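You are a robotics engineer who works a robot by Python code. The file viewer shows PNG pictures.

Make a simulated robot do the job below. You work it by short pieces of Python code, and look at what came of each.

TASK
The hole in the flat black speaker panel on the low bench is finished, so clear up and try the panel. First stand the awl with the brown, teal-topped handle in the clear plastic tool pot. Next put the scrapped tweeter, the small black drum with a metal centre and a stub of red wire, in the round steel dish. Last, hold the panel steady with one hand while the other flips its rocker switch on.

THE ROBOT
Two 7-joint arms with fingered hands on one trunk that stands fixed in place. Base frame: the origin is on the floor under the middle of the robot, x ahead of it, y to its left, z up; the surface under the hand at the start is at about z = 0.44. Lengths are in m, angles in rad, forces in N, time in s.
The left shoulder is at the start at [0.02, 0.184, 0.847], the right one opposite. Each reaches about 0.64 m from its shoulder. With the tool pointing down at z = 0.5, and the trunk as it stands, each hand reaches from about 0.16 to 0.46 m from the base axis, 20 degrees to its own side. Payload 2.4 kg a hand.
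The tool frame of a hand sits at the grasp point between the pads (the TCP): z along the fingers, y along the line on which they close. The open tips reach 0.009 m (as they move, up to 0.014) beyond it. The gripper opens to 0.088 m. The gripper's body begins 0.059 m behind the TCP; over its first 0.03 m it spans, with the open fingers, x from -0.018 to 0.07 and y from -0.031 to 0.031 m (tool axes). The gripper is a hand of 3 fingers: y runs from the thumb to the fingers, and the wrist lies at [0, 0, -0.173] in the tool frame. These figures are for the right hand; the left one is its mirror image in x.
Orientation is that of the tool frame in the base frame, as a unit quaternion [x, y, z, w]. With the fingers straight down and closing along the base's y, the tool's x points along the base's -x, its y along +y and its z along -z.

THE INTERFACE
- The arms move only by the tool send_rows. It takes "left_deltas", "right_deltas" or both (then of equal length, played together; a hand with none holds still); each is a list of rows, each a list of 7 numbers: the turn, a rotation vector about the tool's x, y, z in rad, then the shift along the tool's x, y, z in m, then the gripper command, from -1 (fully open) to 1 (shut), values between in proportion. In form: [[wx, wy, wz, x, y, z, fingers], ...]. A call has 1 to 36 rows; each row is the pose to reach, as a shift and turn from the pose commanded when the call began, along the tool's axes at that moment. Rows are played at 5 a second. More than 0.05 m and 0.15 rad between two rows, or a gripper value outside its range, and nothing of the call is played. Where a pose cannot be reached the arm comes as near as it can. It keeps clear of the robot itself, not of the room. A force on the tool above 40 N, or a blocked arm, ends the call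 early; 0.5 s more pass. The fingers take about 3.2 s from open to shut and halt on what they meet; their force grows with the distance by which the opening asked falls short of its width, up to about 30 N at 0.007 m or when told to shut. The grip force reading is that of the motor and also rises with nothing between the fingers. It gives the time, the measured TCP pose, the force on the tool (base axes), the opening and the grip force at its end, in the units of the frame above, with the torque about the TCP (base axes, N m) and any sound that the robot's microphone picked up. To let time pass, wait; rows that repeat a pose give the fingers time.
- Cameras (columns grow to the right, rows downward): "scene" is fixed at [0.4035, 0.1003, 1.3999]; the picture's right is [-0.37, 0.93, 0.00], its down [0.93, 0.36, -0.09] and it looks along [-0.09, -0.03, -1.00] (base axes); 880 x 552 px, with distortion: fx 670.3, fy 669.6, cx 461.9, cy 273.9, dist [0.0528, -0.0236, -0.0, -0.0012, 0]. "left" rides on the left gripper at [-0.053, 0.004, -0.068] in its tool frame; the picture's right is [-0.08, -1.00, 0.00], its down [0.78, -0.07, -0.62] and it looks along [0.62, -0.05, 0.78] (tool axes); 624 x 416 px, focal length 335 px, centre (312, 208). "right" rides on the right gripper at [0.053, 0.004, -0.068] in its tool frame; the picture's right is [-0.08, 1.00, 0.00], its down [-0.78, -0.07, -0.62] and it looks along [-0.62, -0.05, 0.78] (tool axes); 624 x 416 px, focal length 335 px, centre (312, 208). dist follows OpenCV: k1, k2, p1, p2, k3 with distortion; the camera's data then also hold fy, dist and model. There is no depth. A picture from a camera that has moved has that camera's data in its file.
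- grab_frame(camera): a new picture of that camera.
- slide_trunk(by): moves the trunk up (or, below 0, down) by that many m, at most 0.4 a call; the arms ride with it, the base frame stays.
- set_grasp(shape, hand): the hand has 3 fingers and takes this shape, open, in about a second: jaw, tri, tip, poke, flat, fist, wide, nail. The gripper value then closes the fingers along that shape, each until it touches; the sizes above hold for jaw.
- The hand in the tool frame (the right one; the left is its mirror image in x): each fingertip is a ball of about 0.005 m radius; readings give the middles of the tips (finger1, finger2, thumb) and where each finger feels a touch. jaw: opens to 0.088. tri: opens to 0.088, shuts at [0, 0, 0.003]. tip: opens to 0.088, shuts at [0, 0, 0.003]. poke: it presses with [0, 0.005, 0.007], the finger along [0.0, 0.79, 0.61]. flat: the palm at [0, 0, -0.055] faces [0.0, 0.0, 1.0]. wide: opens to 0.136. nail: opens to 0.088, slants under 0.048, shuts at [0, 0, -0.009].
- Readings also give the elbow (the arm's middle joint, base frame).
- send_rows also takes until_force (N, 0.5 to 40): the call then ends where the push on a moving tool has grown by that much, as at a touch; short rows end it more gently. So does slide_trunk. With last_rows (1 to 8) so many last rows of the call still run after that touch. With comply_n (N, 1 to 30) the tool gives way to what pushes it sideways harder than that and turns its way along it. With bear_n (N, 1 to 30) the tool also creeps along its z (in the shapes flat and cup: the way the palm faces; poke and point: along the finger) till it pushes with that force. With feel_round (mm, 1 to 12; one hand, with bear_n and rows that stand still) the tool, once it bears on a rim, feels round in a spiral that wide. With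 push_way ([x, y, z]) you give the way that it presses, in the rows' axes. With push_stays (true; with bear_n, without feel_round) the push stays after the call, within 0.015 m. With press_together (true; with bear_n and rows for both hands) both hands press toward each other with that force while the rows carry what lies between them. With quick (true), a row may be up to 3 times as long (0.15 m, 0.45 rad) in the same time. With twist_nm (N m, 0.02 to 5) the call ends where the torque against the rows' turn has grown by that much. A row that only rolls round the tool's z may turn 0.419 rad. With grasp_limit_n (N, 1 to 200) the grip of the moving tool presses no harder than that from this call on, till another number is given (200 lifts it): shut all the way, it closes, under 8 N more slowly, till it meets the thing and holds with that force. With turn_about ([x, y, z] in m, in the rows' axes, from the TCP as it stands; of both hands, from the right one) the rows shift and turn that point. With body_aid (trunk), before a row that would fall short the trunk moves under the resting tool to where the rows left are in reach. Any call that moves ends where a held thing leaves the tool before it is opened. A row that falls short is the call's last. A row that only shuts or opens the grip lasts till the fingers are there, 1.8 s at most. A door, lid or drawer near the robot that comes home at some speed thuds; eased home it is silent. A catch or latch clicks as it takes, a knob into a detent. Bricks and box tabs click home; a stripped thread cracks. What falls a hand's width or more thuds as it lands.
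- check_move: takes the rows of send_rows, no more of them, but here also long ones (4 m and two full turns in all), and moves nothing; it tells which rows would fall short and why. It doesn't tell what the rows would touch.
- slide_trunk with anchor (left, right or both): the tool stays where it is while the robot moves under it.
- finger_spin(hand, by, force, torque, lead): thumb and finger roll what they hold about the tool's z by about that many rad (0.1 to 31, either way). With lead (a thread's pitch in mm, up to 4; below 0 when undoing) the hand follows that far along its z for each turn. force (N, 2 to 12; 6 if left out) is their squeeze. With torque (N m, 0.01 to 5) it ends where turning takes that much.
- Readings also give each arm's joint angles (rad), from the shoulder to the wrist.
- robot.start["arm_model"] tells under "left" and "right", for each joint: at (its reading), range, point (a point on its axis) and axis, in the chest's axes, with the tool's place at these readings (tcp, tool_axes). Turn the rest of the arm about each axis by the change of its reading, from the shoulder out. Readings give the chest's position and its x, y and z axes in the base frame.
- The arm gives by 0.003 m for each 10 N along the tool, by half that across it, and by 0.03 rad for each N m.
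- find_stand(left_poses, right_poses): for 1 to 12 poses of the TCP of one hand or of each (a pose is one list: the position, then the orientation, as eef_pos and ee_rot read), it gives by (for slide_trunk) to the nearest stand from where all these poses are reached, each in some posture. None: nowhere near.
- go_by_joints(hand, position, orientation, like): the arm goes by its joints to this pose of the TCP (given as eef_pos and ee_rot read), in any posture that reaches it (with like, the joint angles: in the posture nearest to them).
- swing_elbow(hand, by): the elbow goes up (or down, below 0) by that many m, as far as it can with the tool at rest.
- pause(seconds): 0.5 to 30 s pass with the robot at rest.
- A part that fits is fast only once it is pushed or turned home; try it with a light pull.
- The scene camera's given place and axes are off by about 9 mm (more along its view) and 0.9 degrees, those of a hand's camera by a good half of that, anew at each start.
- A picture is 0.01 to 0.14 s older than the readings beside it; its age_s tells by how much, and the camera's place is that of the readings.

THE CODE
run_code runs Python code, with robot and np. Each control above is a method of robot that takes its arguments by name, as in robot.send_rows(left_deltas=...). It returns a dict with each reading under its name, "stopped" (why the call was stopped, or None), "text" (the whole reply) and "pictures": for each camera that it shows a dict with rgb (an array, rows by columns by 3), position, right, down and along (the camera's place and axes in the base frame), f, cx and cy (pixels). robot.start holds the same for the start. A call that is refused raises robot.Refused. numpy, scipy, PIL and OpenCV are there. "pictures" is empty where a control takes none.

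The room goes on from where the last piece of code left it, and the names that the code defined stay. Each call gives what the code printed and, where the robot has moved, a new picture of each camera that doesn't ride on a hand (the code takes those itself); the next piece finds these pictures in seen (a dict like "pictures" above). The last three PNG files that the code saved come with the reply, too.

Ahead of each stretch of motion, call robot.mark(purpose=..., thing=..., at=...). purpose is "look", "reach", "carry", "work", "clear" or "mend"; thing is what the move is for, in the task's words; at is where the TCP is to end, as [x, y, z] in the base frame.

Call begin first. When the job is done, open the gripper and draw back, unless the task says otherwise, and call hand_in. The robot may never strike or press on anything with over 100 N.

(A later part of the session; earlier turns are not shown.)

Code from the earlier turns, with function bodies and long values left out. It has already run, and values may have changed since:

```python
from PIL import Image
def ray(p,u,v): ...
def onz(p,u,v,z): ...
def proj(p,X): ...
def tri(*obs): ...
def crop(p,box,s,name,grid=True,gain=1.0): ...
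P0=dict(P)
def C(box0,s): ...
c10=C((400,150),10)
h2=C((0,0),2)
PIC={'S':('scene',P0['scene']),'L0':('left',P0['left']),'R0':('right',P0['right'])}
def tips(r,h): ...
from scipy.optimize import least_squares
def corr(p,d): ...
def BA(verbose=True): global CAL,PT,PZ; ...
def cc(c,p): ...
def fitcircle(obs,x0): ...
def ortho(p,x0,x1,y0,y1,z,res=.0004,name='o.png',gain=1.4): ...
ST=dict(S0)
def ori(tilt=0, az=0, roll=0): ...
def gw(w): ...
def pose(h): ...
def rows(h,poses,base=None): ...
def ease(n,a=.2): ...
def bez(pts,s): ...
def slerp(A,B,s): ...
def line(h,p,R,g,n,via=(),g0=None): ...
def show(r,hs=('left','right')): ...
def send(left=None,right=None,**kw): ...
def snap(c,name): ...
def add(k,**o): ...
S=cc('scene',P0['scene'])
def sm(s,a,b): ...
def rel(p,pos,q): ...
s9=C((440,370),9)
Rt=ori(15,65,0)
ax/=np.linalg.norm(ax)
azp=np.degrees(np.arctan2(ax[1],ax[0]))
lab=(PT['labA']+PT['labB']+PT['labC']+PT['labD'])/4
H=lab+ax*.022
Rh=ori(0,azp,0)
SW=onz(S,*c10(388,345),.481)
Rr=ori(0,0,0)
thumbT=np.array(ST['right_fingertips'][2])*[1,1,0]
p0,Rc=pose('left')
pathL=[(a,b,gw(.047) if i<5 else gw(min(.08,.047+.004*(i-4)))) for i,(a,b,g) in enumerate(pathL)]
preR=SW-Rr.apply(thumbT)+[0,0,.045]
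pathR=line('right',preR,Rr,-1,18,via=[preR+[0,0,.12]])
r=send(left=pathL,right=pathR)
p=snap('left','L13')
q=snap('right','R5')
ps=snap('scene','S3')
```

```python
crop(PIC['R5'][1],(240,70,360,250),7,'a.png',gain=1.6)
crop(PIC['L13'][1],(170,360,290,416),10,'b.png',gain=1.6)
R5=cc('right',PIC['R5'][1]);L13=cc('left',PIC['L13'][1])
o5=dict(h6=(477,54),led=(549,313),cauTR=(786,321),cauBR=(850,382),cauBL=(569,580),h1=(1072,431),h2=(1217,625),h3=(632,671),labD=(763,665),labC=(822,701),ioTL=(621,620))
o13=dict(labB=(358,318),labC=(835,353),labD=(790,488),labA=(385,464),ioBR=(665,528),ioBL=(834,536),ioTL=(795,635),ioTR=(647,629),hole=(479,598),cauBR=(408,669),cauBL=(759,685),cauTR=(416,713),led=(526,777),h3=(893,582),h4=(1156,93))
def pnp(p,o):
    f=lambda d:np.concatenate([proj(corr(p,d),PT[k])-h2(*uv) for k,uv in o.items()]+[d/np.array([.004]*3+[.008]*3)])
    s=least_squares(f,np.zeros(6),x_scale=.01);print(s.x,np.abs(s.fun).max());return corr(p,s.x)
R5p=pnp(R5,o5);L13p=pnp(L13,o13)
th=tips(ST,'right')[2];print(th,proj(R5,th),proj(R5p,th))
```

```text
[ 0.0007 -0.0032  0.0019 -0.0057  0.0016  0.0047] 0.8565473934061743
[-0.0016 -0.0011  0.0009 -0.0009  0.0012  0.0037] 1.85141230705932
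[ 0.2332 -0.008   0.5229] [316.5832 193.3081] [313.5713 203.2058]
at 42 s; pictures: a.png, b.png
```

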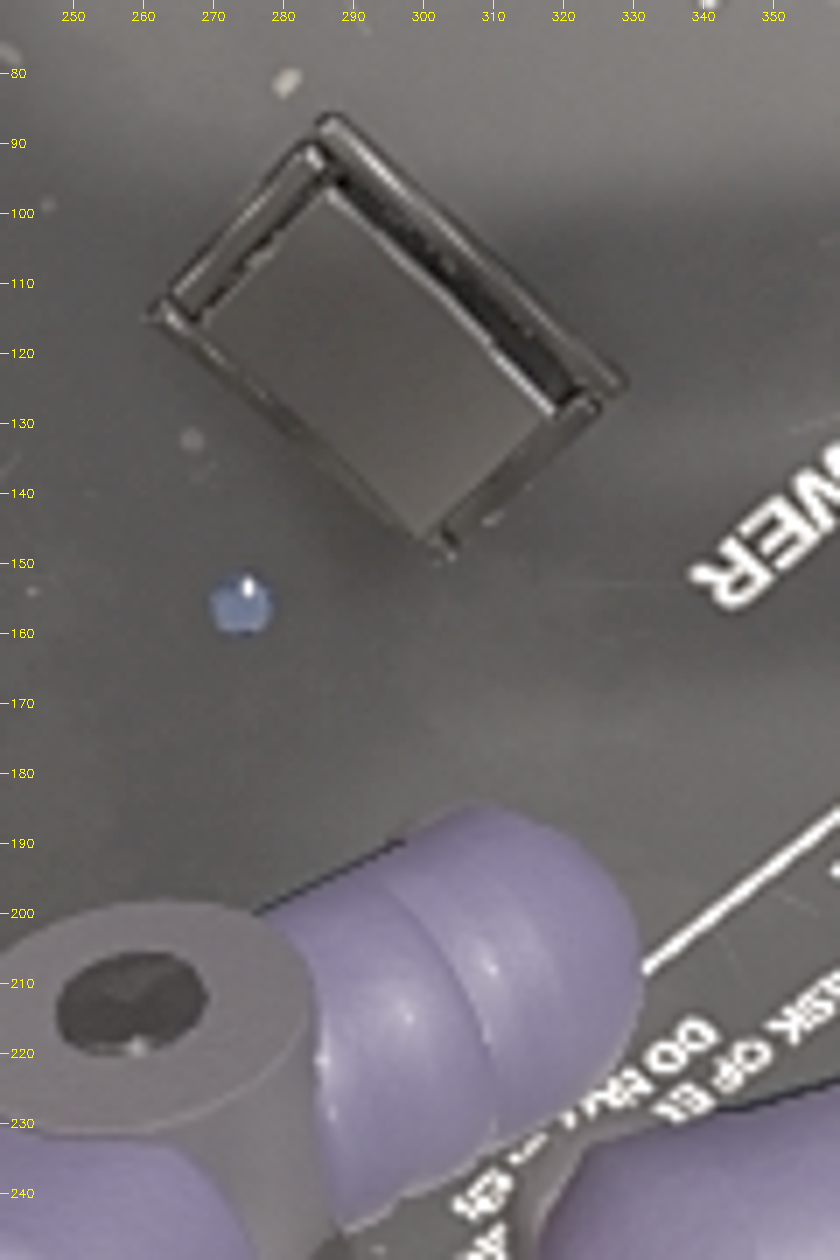

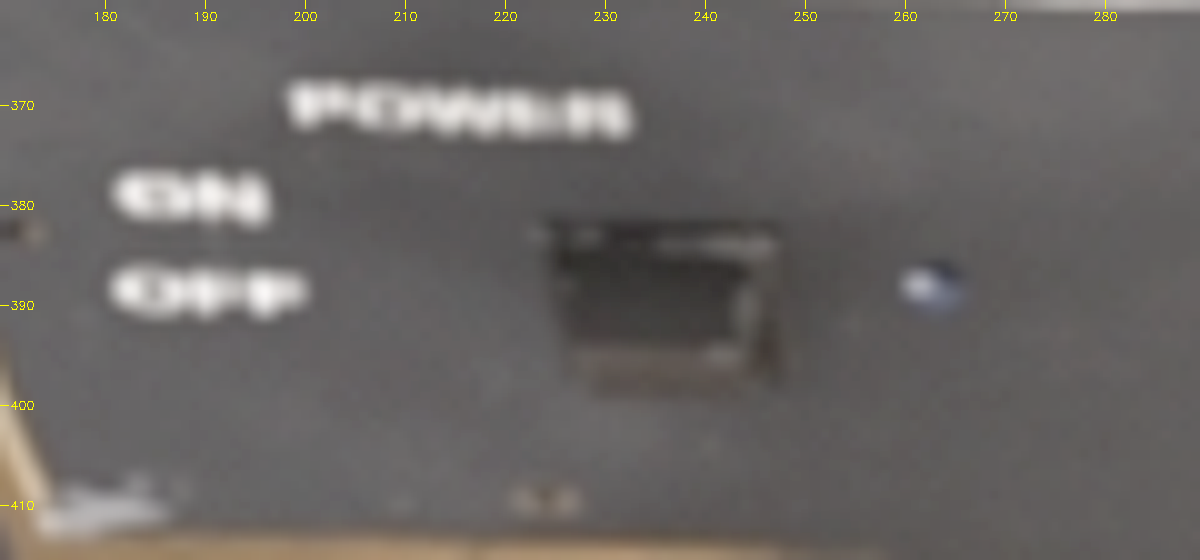

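```python
e7=C((240,70),7);f10=C((170,360),10)
k1=tri((R5p,*e7(555,412)),(L13p,*f10(575,348)));k2=tri((R5p,*e7(420,535)),(L13p,*f10(742,355)));print(k1,k2)
bz=np.array([onz(R5p,*e7(*uv),.477) for uv in[(328,112),(628,385),(445,562),(145,318)]]);print(bz,bz.mean(0))
print([onz(R5p,*e7(*uv),.479) for uv in[(328,190),(203,325)]])
robot.mark(purpose='work',thing='speaker panel',at=H.tolist())
p0,Rc=pose('left')
r=send(left=[(np.array([p0[0],p0[1],z]),Rc,gw(.08)) for z in[.496,.492,.489,.487,.4855,.484,.4825,.481]],until_force=3)
print(tips(ST,'left'))
```

```text
(array([ 0.2317, -0.0062,  0.4822]), [0.0004, 0.0004]) (array([ 0.2382, -0.0137,  0.4821]), [0.0005, 0.0005])
[[ 0.2173 -0.0159  0.477 ]
 [ 0.2327 -0.002   0.477 ]
 [ 0.2423 -0.0125  0.477 ]
 [ 0.2271 -0.0266  0.477 ]] [ 0.2299 -0.0142  0.477 ]
[array([ 0.2204, -0.0162,  0.479 ]), array([ 0.2268, -0.0234,  0.479 ])]
stopped: stopped in row 8 (left hand): the force on the tool changed by as much as was asked; the commanded pose now lies on the row's line, as far along as the tool got
time_s: 44.4
left_eef_pos: [0.3816, 0.08, 0.4831]
left_ee_rot: [-0.352, 0.936, -0.001, -0.001]
left_force: [0.3, -0.3, 0.4]
left_torque: [0.02, 0.02, 0.04]
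left_grip_width: 0.0789
left_grip_force: 0.0
left_shape: jaw
left_fingertips: [[-0.0082, 0.0452, 0.0026], [0.0077, 0.0453, 0.0037], [-0.0002, -0.0464, 0.0026]]
left_touch: [-, [0.0076, 0.0448, 0.008], -]
left_joint angles: [1.098, 0.274, 1.543, 1.096, 1.225, 1.232, 0.038]
left_elbow: [0.2308, 0.2247, 0.7391]
left joints allow a turn about the tool's z of: [2.967, -3.316]
trunk travel left (down, up): [-0.06, 0.77]
chest position: [0.0002, -0.0003, 0.8474]
stopped in row 8 (left hand): the force on the tool changed by as much as was asked; the commanded pose now lies on the row's line, as far along as the tool got
[[0.358  0.1194 0.4804]
 [0.346  0.109  0.4794]
 [0.4123 0.0452 0.4806]]
at 44 s; pictures: scene
```

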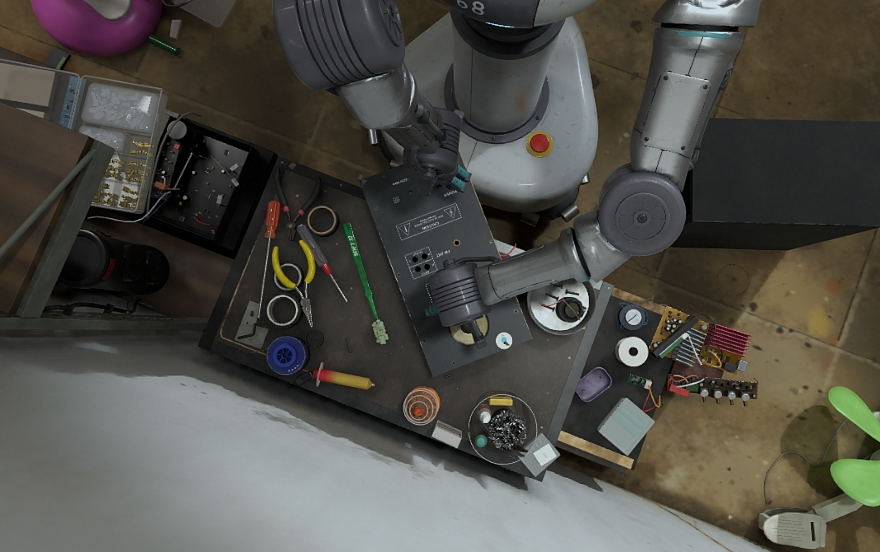

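```python
r=robot.send_rows(left_deltas=[[0,0,0,0,0,0,gw(.08)]]*5,bear_n=12,push_stays=True);ST.update(r);print(r['stopped']);show(r)
q=snap('right','R6');crop(q,(0,0,624,416),2,'b.png',gain=1.5)
p=snap('left','L14');crop(p,(0,0,624,416),2,'a.png',gain=1.3)
```

```text
None
time_s: 45.9
left_eef_pos: [0.3808, 0.0795, 0.4821]
left_ee_rot: [-0.353, 0.936, 0.001, 0.0]
left_force: [0.7, -0.1, 11.0]
left_mean force: [-0.34, 0.25, 10.66]
left_still pressing with: 12
left_torque: [0.16, 0.11, 0.0]
left_grip_width: 0.0784
left_grip_force: 0.1
left_shape: jaw
left_fingertips: [[-0.0075, 0.0467, 0.0027], [0.0074, 0.0457, 0.0021], [0.0, -0.0473, 0.0026]]
left_touch: [[-0.0084, 0.0489, 0.0069], [0.0066, 0.0483, 0.007], [0.0002, -0.0499, 0.0066]]
left_joint angles: [1.098, 0.267, 1.541, 1.084, 1.225, 1.23, 0.035]
left_elbow: [0.2311, 0.2211, 0.7385]
right_eef_pos: [0.2332, -0.0084, 0.5261]
right_ee_rot: [-0.001, 1.0, 0.0, 0.0]
right_force: [0.3, 0.6, -0.3]
right_mean force: [0.13, -0.04, 0.16]
right_torque: [-0.02, 0.01, 0.0]
right_grip_width: 0.0002
right_grip_force: 0.0
right_shape: poke
right_fingertips: [[0.008, 0.0068, -0.0208], [-0.0079, 0.007, -0.0217], [0.0001, 0.0004, 0.0035]]
right_joint angles: [1.977, -0.412, 0.445, 1.883, -1.299, -0.265, 0.264]
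right_elbow: [0.2248, -0.0763, 0.9118]
left joints allow a turn about the tool's z of: [2.967, -3.316]
trunk travel left (down, up): [-0.06, 0.77]
chest position: [-0.0001, -0.0003, 0.8474]
at 46 s; pictures: scene, b.png, a.png
```

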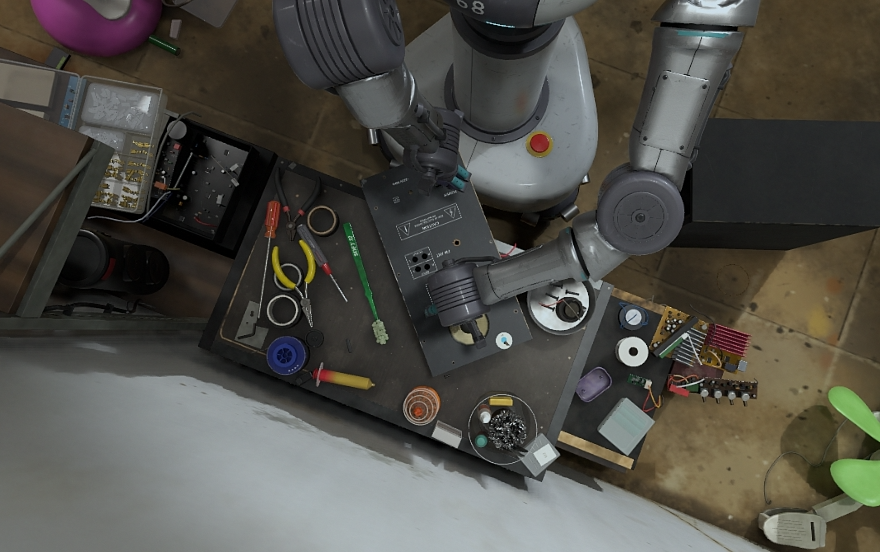

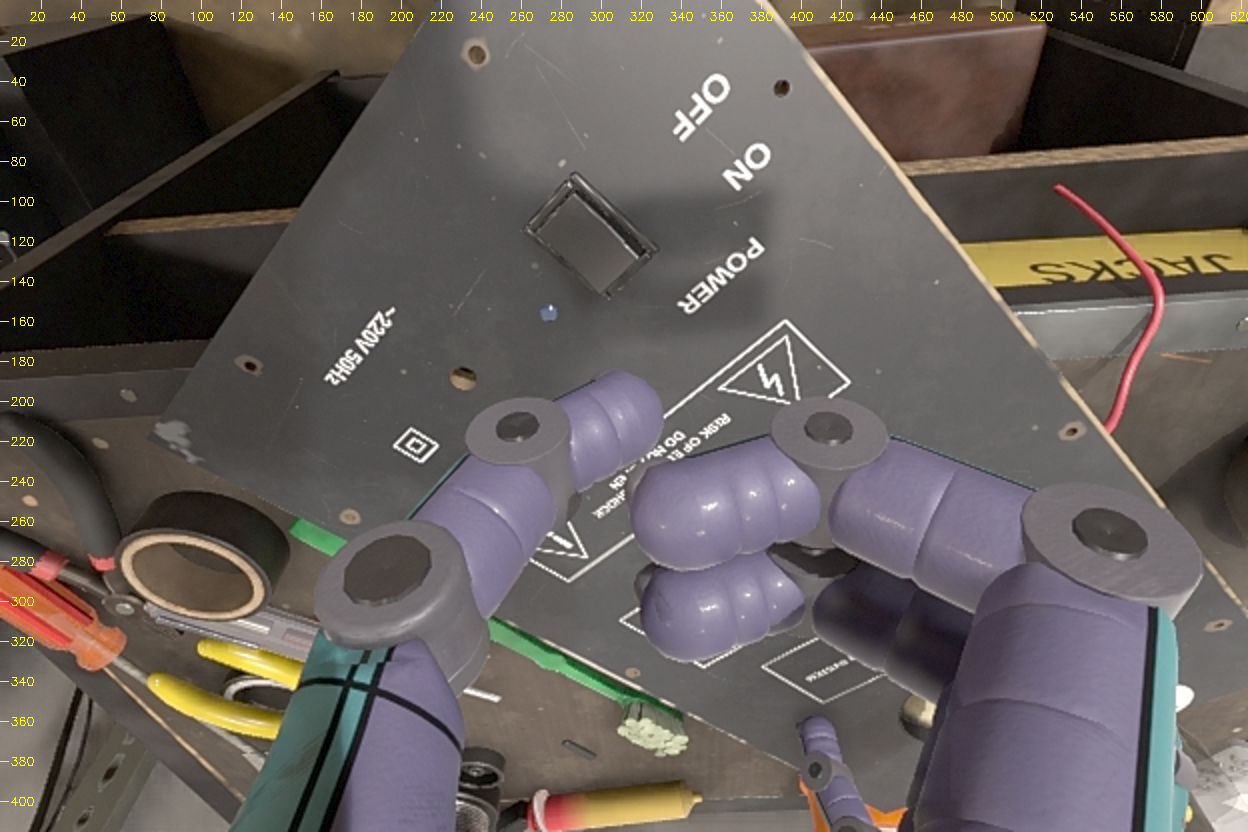

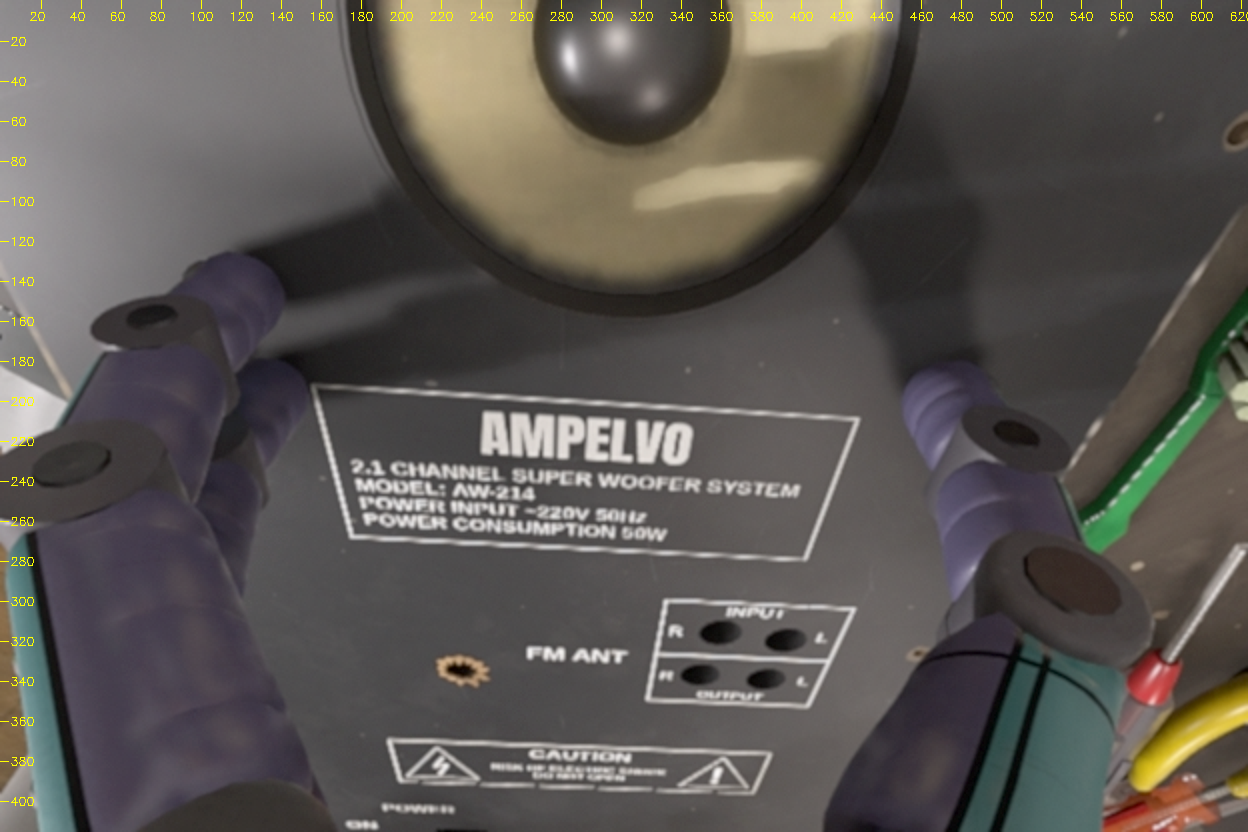

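```python
p0,Rc=pose('right');K=np.array([.2334,-.0097,.4875])
robot.mark(purpose='reach',thing='rocker switch',at=K.tolist())
r=send(right=line('right',K+[0,0,.008],Rc,-1,4));print(r.get('left_force'),r.get('left_still pressing with'))
q=snap('right','R7');crop(q,(0,0,624,416),2,'b.png',gain=1.5);crop(q,(240,120,380,260),7,'a.png',gain=1.6)
```

```text
stopped: None
time_s: 47.2
right_eef_pos: [0.2342, -0.0094, 0.4946]
right_ee_rot: [-0.001, 1.0, 0.0, 0.0]
right_force: [-0.2, 0.6, 0.4]
right_torque: [-0.01, -0.05, -0.02]
right_grip_width: 0.0002
right_grip_force: 0.0
right_shape: poke
right_fingertips: [[0.008, 0.0068, -0.0208], [-0.0079, 0.007, -0.0217], [0.0001, 0.0004, 0.0035]]
right_joint angles: [1.826, -0.396, 0.408, 1.789, -1.484, -0.3, 0.391]
right_elbow: [0.2358, -0.084, 0.8782]
right joints allow a turn about the tool's z of: [2.618, -3.316]
trunk travel left (down, up): [-0.06, 0.77]
chest position: [-0.0003, -0.0004, 0.8477]
[-1.2, -1.3, 11.7] 12
at 47 s; pictures: scene, b.png, a.png
```

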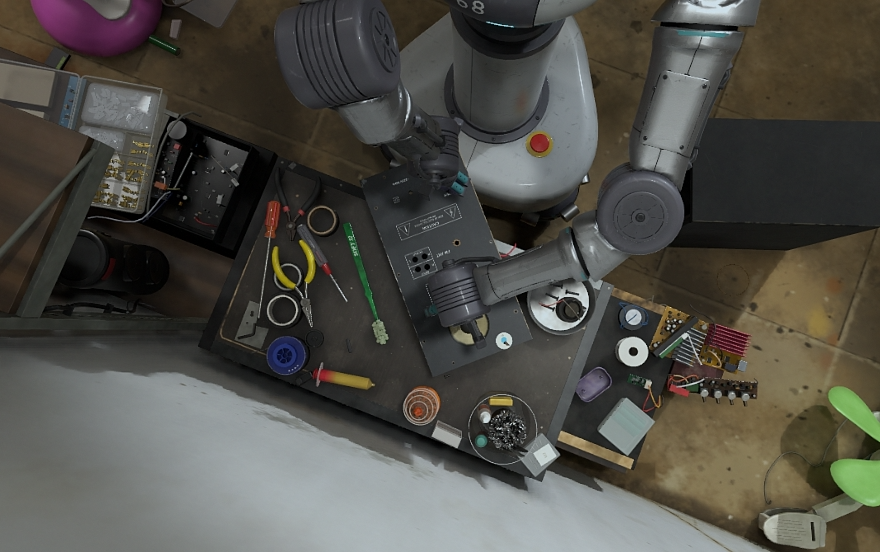

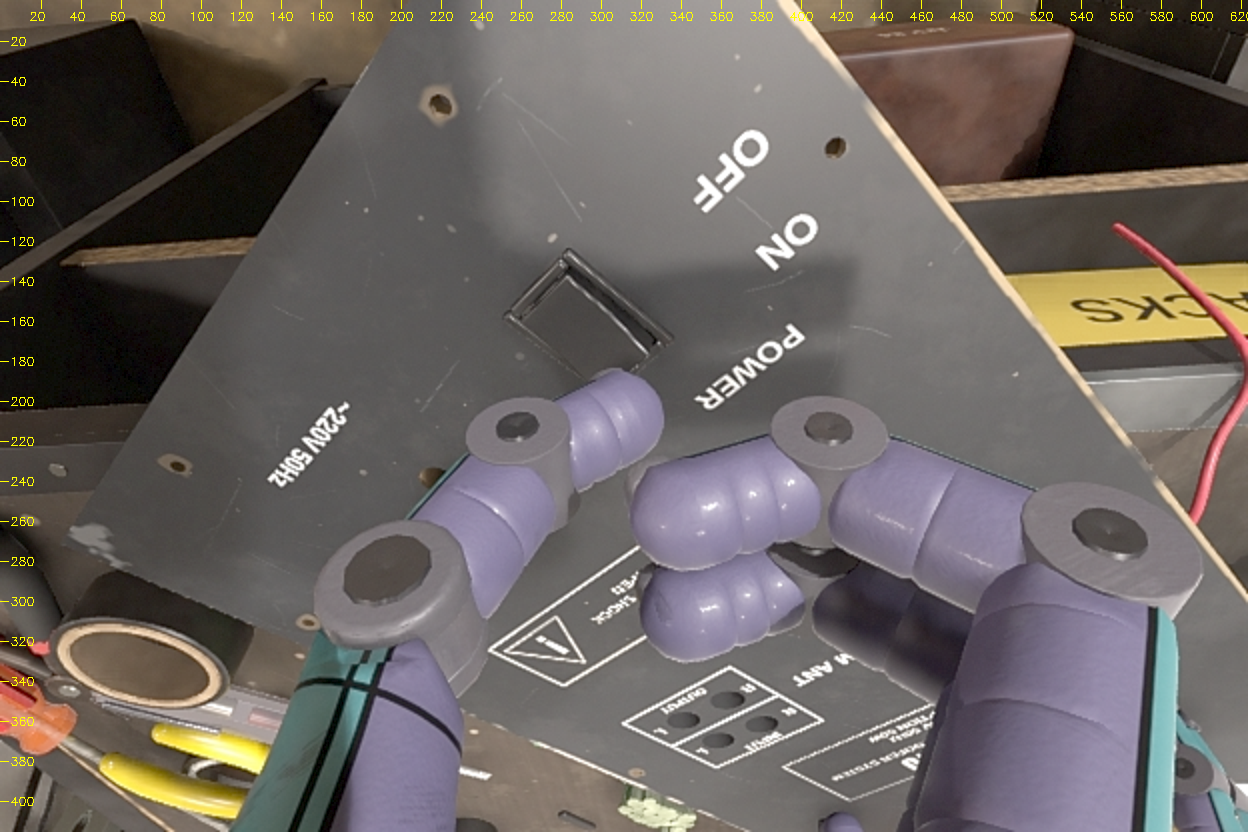

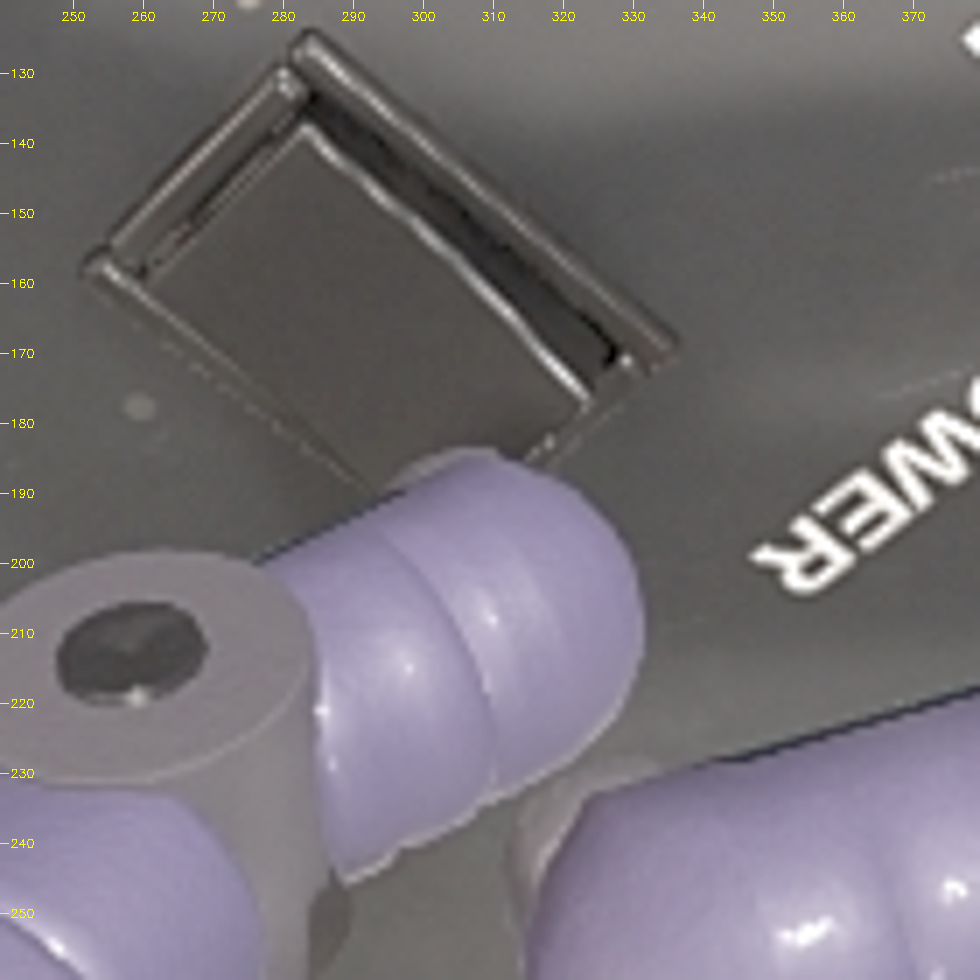

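```python
R7=cc('right',PIC['R7'][1]);g7=C((240,120),7)
R7p=pnp(R7,dict(h6=(439,105),cauBL=(564,685),ioTR=(731,667),ioTL=(623,723),ioBL=(716,767),ioBR=(823,719),labD=(783,767),labC=(850,800),h3=(637,773)))
b7=np.array([onz(R7p,*g7(*uv),.477) for uv in[(308,28),(682,345),(80,268)]]);cen=(b7[1]+b7[2])/2;print(b7,cen)
o,d=ray(R7p,308.5,207.5);th=tips(ST,'right')[2]
ball=o+d*((th+[0,0,.001]-o)@d);print(ball,th,(ball-cen)@ax,(ball-cen)@np.cross([0,0,1],ax))
```

```text
[-0.     -0.0026  0.0012 -0.0003  0.002   0.0045] 0.6523067091992057
[[ 0.2172 -0.0155  0.477 ]
 [ 0.2326 -0.0016  0.477 ]
 [ 0.2269 -0.0263  0.477 ]] [ 0.2298 -0.0139  0.477 ]
[ 0.2344 -0.0101  0.4924] [ 0.2341 -0.009   0.4911] 0.005976491186370876 -0.0001775677365307499
at 47 s; pictures: none, as the robot has not moved
```

```python
p0,Rc=pose('right')
robot.mark(purpose='work',thing='rocker switch',at=(p0-[0,0,.01]).tolist())
r=robot.send_rows(right_deltas=[[0,0,0,0,0,z,-1] for z in[.002,.004,.005,.006,.007,.008,.009,.010,.011,.012]],until_force=7);ST.update(r);print(r['stopped']);show(r)
q=snap('right','R8');crop(q,(0,0,624,416),2,'b.png',gain=1.5);crop(q,(240,120,380,260),7,'a.png',gain=1.6)
```

```text
stopped in row 10 (right hand): the force on the tool changed by as much as was asked; the commanded pose now lies on the row's line, as far along as the tool got
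time_s: 50.0
left_eef_pos: [0.3795, 0.0794, 0.4832]
left_ee_rot: [-0.353, 0.936, -0.003, 0.0]
left_force: [-0.6, 0.0, 13.3]
left_still pressing with: 12
left_torque: [-0.07, -0.09, 0.02]
left_grip_width: 0.0793
left_grip_force: 0.4
left_shape: jaw
left_fingertips: [[-0.0083, 0.045, 0.004], [0.0085, 0.0441, 0.0038], [-0.0002, -0.0455, 0.0037]]
left_touch: [[-0.0076, 0.0477, 0.0082], [0.0077, 0.0462, 0.0084], [-0.0005, -0.0492, 0.008]]
left_joint angles: [1.098, 0.276, 1.543, 1.098, 1.223, 1.227, 0.04]
left_elbow: [0.2303, 0.2251, 0.7374]
right_eef_pos: [0.2345, -0.0106, 0.4869]
right_ee_rot: [-0.001, 1.0, 0.001, 0.0]
right_force: [1.7, 1.6, 3.6]
right_torque: [0.03, 0.04, -0.01]
right_grip_width: 0.0002
right_grip_force: 0.0
right_shape: poke
right_fingertips: [[0.008, 0.0068, -0.0208], [-0.0079, 0.007, -0.0217], [-0.0001, 0.0016, 0.002]]
right_touch: [-, -, [0.0043, 0.0042, 0.008]]
right_joint angles: [1.677, -0.19, 0.572, 1.761, -1.682, -0.552, 0.387]
right_elbow: [0.2514, -0.1249, 0.85]
right joints allow a turn about the tool's z of: [3.491, -3.316]
trunk travel left (down, up): [-0.063, 0.767]
chest position: [-0.0003, -0.0003, 0.8471]
heard: click
stopped in row 10 (right hand): the force on the tool changed by as much as was asked; the commanded pose now lies on the row's line, as far along as the tool got
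at 50 s; pictures: scene, b.png, a.png
```

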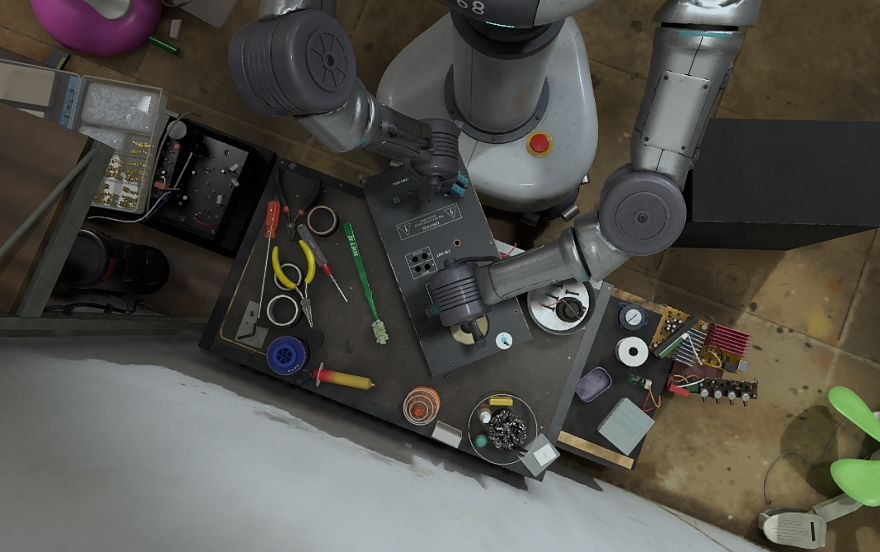

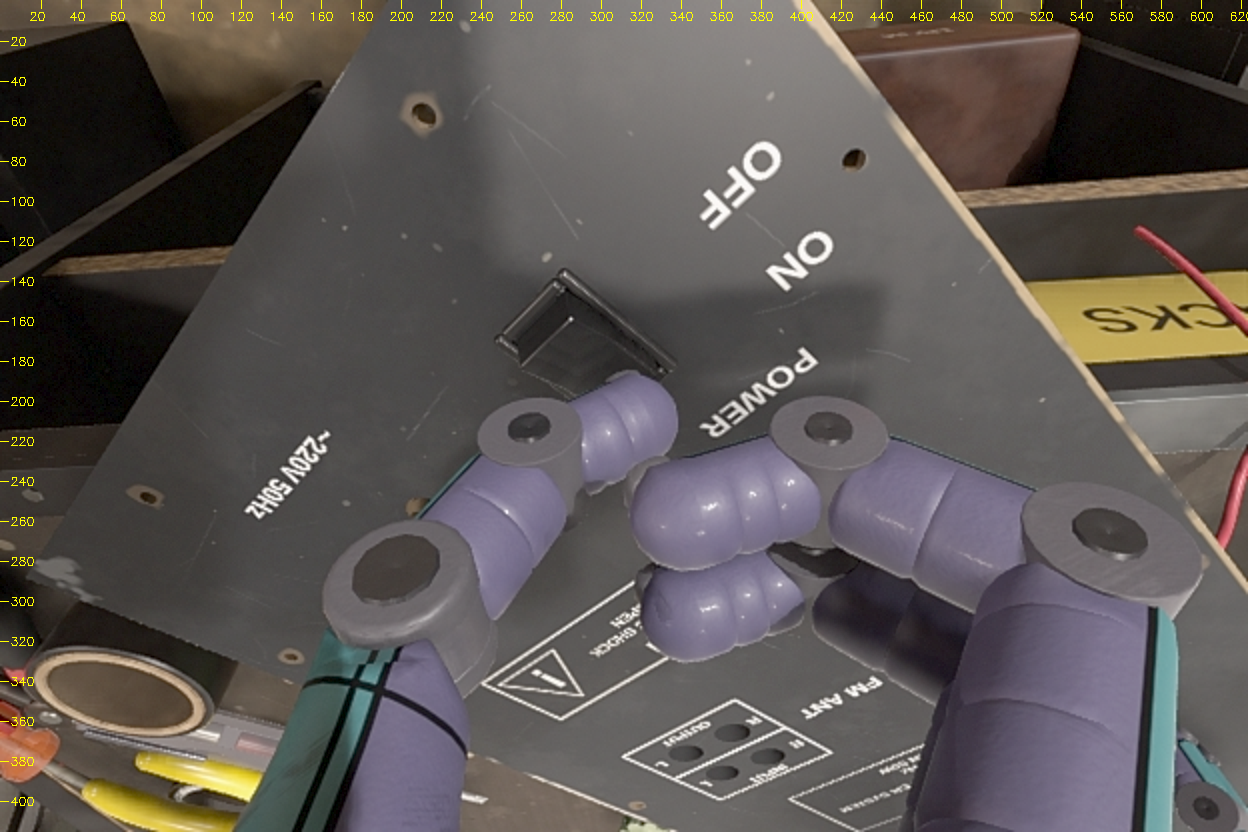

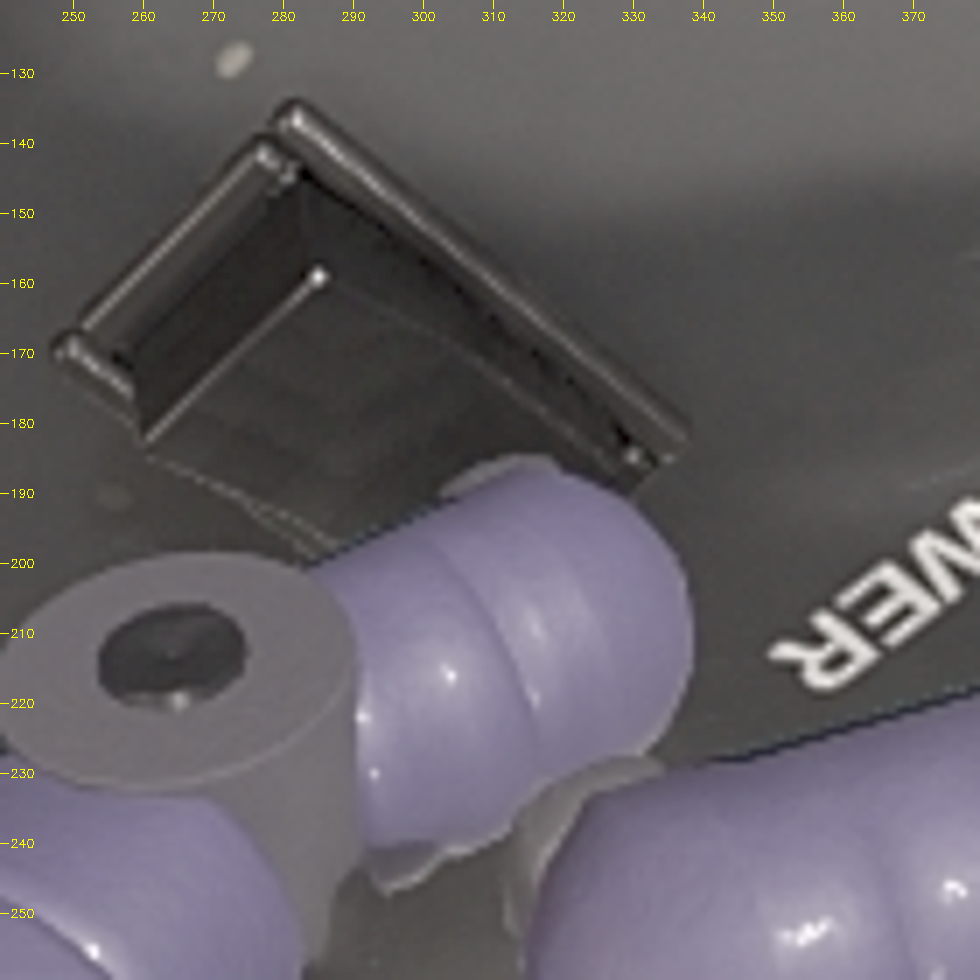

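```python
p0,Rc=pose('right');ER=np.array([.225,-.09,.60])
robot.mark(purpose='clear',thing='rocker switch',at=ER.tolist())
r=send(right=line('right',ER,Rc,-1,8,via=[p0+[0,0,.09]]));print(r.get('left_force'))
q=snap('right','R9');crop(q,(0,0,624,416),2,'b.png',gain=1.3)
```

```text
stopped: None
time_s: 52.0
right_eef_pos: [0.2245, -0.0889, 0.599]
right_ee_rot: [-0.001, 1.0, 0.001, 0.0]
right_force: [-0.3, -0.7, 0.7]
right_torque: [-0.03, -0.03, -0.01]
right_grip_width: 0.0002
right_grip_force: 0.1
right_shape: poke
right_fingertips: [[0.008, 0.0068, -0.0208], [-0.0079, 0.007, -0.0217], [-0.0002, -0.0003, 0.003]]
right_joint angles: [2.171, 0.138, 0.562, 2.297, -1.607, -0.529, 0.281]
right_elbow: [0.2296, -0.2073, 0.9618]
right joints allow a turn about the tool's z of: [2.793, -3.316]
trunk travel left (down, up): [-0.063, 0.767]
chest position: [-0.0002, -0.0004, 0.8471]
[1.5, -0.2, 11.4]
at 52 s; pictures: scene, b.png
```

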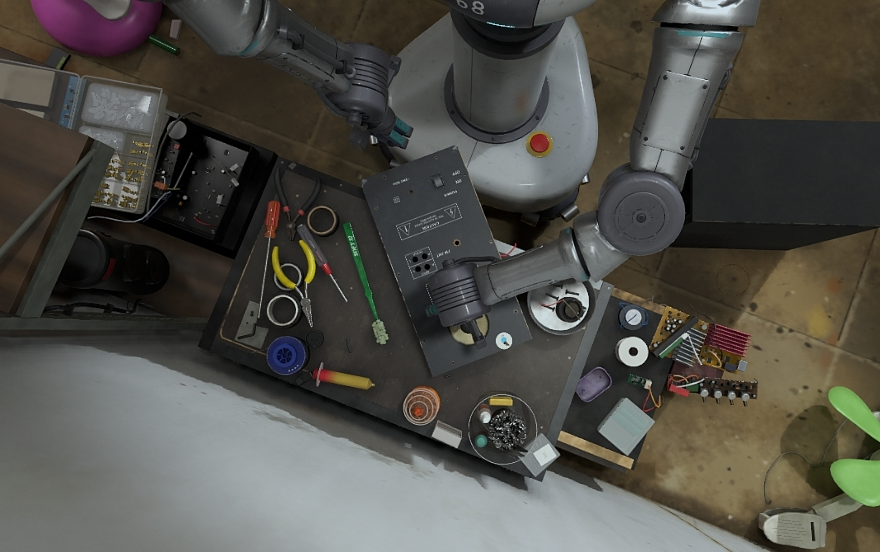

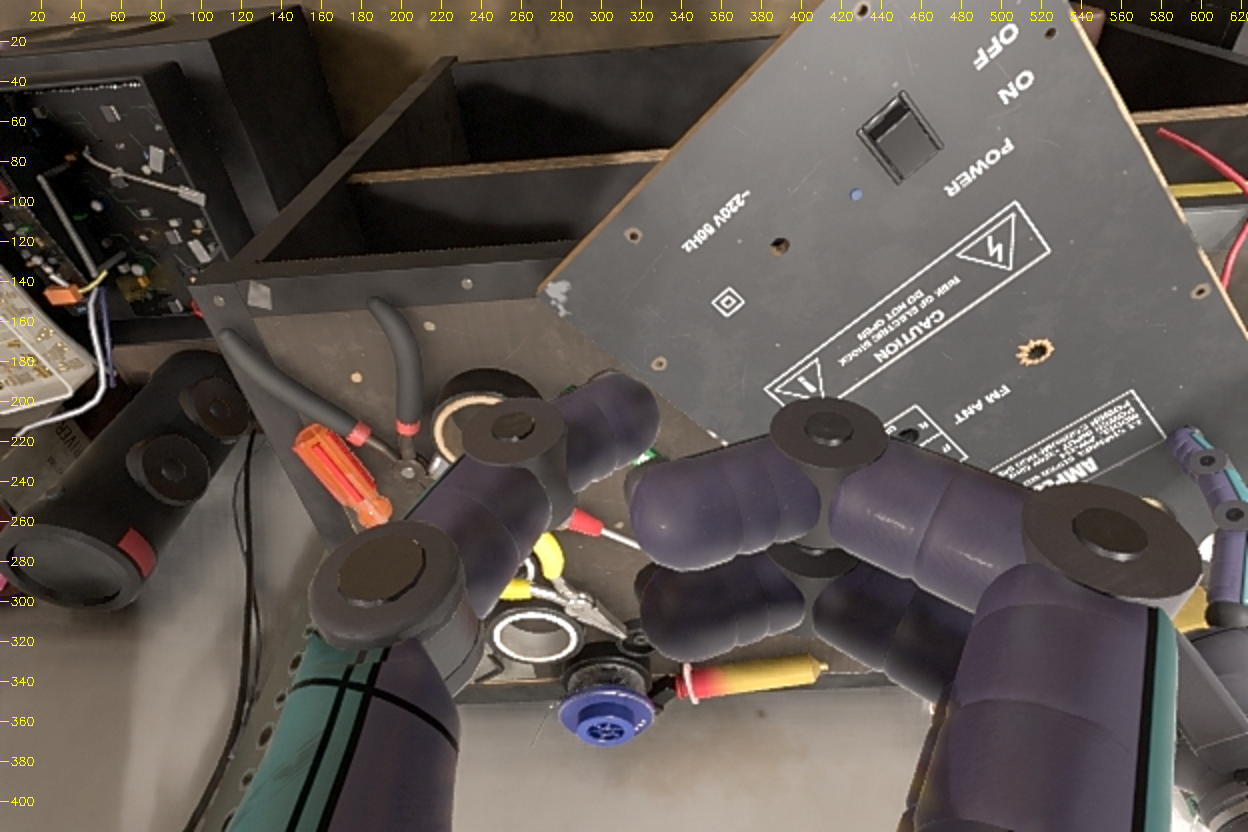

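```python
p0,Rc=pose('left');EL=np.array([.33,.17,.62])
robot.mark(purpose='clear',thing='speaker panel',at=EL.tolist())
r=send(left=line('left',EL,Rc,-1,10,via=[p0+[0,0,.10]],g0=gw(.08)))
p=snap('left','L15');crop(p,(0,0,624,416),2,'a.png',gain=1.2)
ps=snap('scene','S4')
Image.fromarray(np.hstack([P0['scene']['rgb'][130:490,190:680],ps['rgb'][130:490,190:680]])).resize((1960,720),Image.LANCZOS).save('c.png')
q=snap('right','R10');crop(q,(390,10,540,130),7,'b.png',gain=1.2)
print('awl butt',tri((S,*s9(368,645)),(cc('right',PIC['R4'][1]),*C((400,0),5)(462,983))))
```

```text
stopped: None
time_s: 54.5
left_eef_pos: [0.3291, 0.1684, 0.6158]
left_ee_rot: [-0.354, 0.935, -0.001, -0.001]
left_force: [0.9, 0.1, -0.2]
left_torque: [0.04, 0.02, 0.01]
left_grip_width: 0.0877
left_grip_force: 0.1
left_shape: jaw
left_fingertips: [[-0.0077, 0.049, 0.0036], [0.0083, 0.0501, 0.003], [-0.0001, -0.0506, 0.003]]
left_joint angles: [1.356, 0.846, 1.611, 1.871, 1.403, 1.496, 0.178]
left_elbow: [0.1936, 0.3463, 0.8108]
left joints allow a turn about the tool's z of: [3.142, -2.793]
trunk travel left (down, up): [-0.063, 0.767]
chest position: [0.0003, -0.0003, 0.847]
awl butt (array([0.5447, 0.1723, 0.5352]), [0.0, 0.0])
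at 54 s; pictures: scene, a.png, c.png, b.png
```

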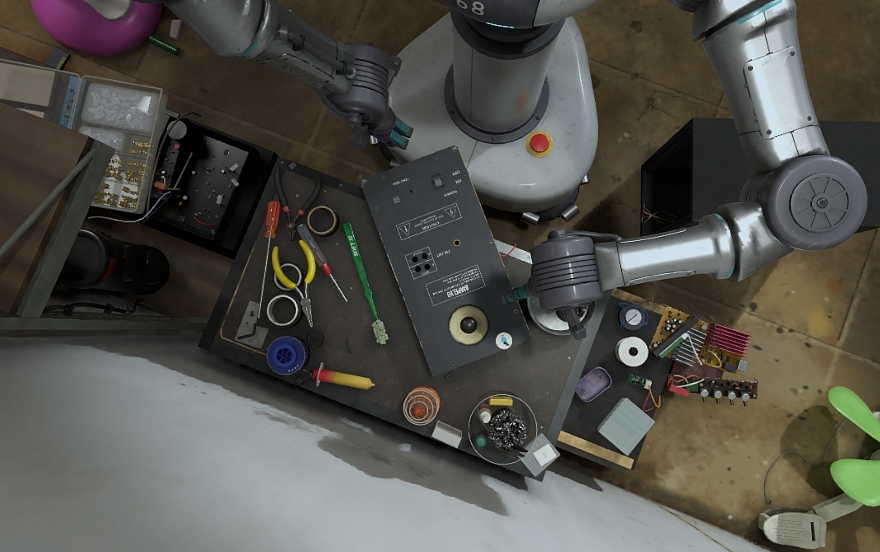

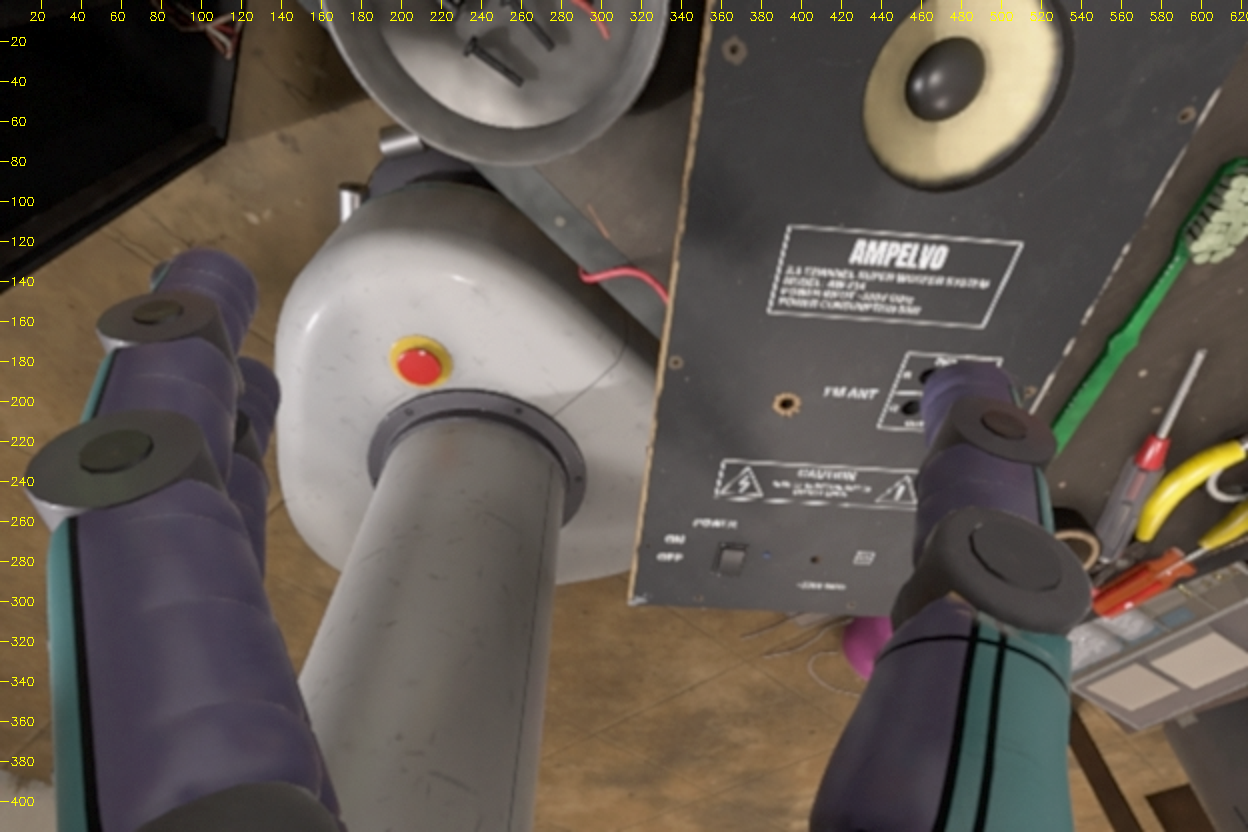

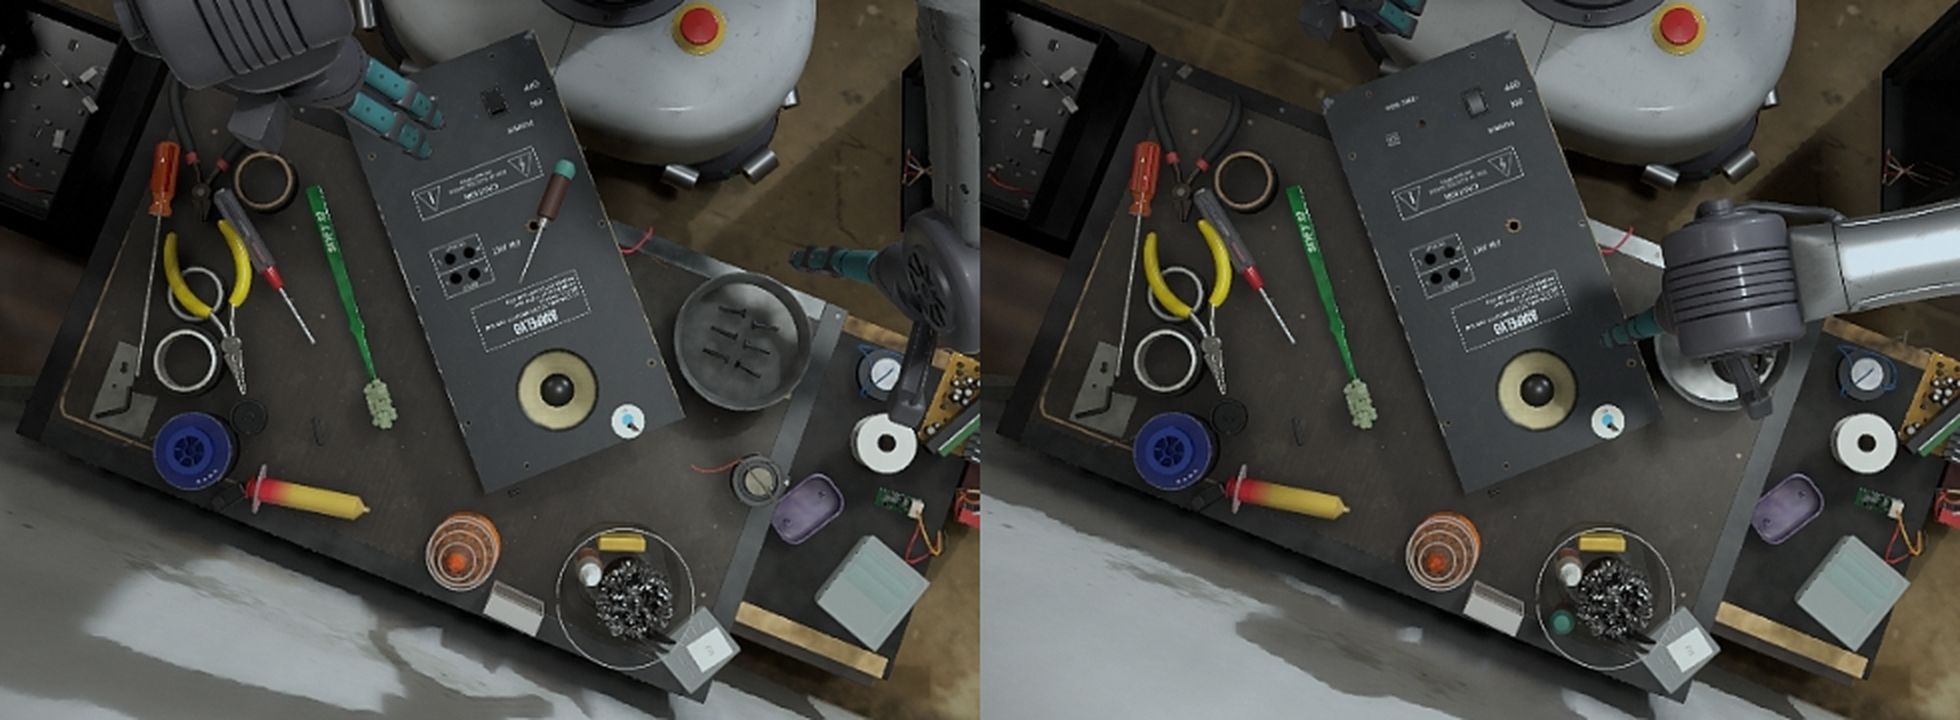

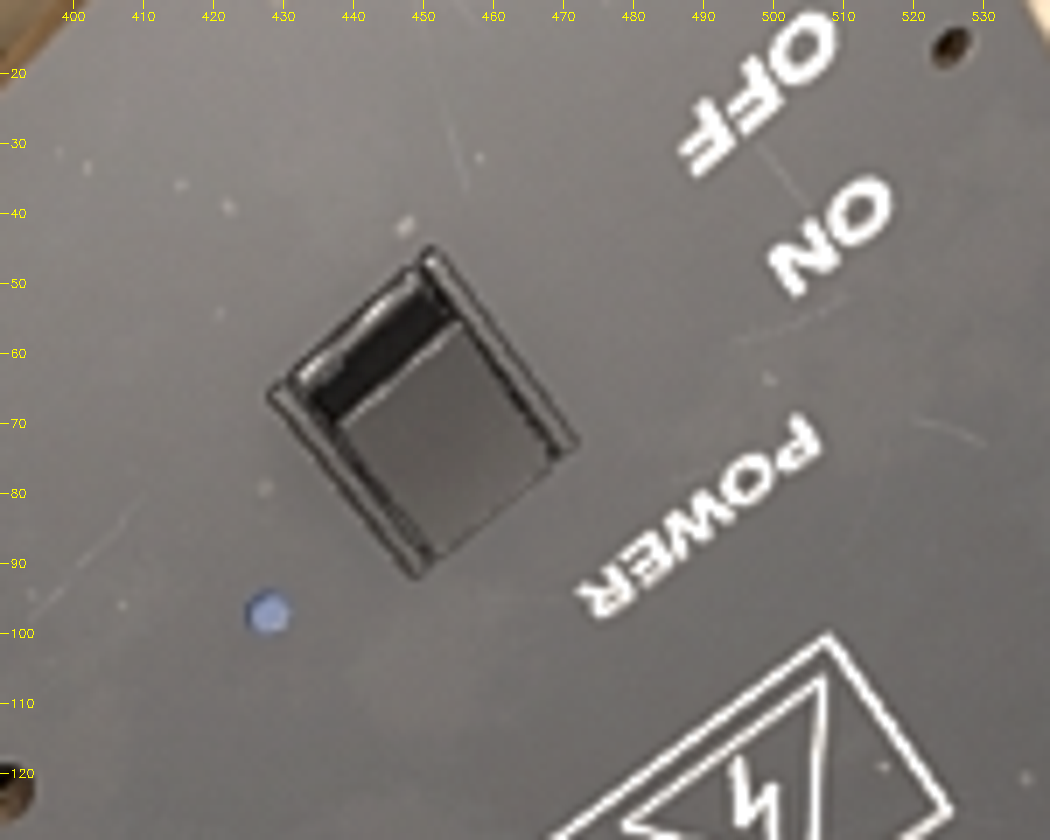

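```python
robot.mark(purpose='clear',thing='rocker switch',at=list(ST['right_eef_pos']))
r=robot.set_grasp(shape='jaw',hand='right');ST.update(r);print(r['right_grip_width'],r['left_grip_width'],r.get('heard'))
```

```text
0.087 0.0877 None
at 55 s; pictures: scene
```

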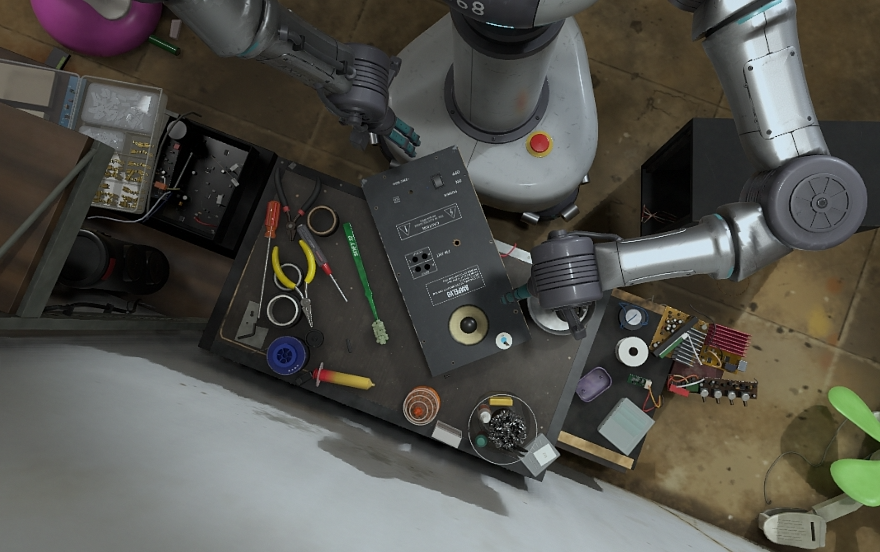

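Request:
hand_in()

```text
Handed in.
```

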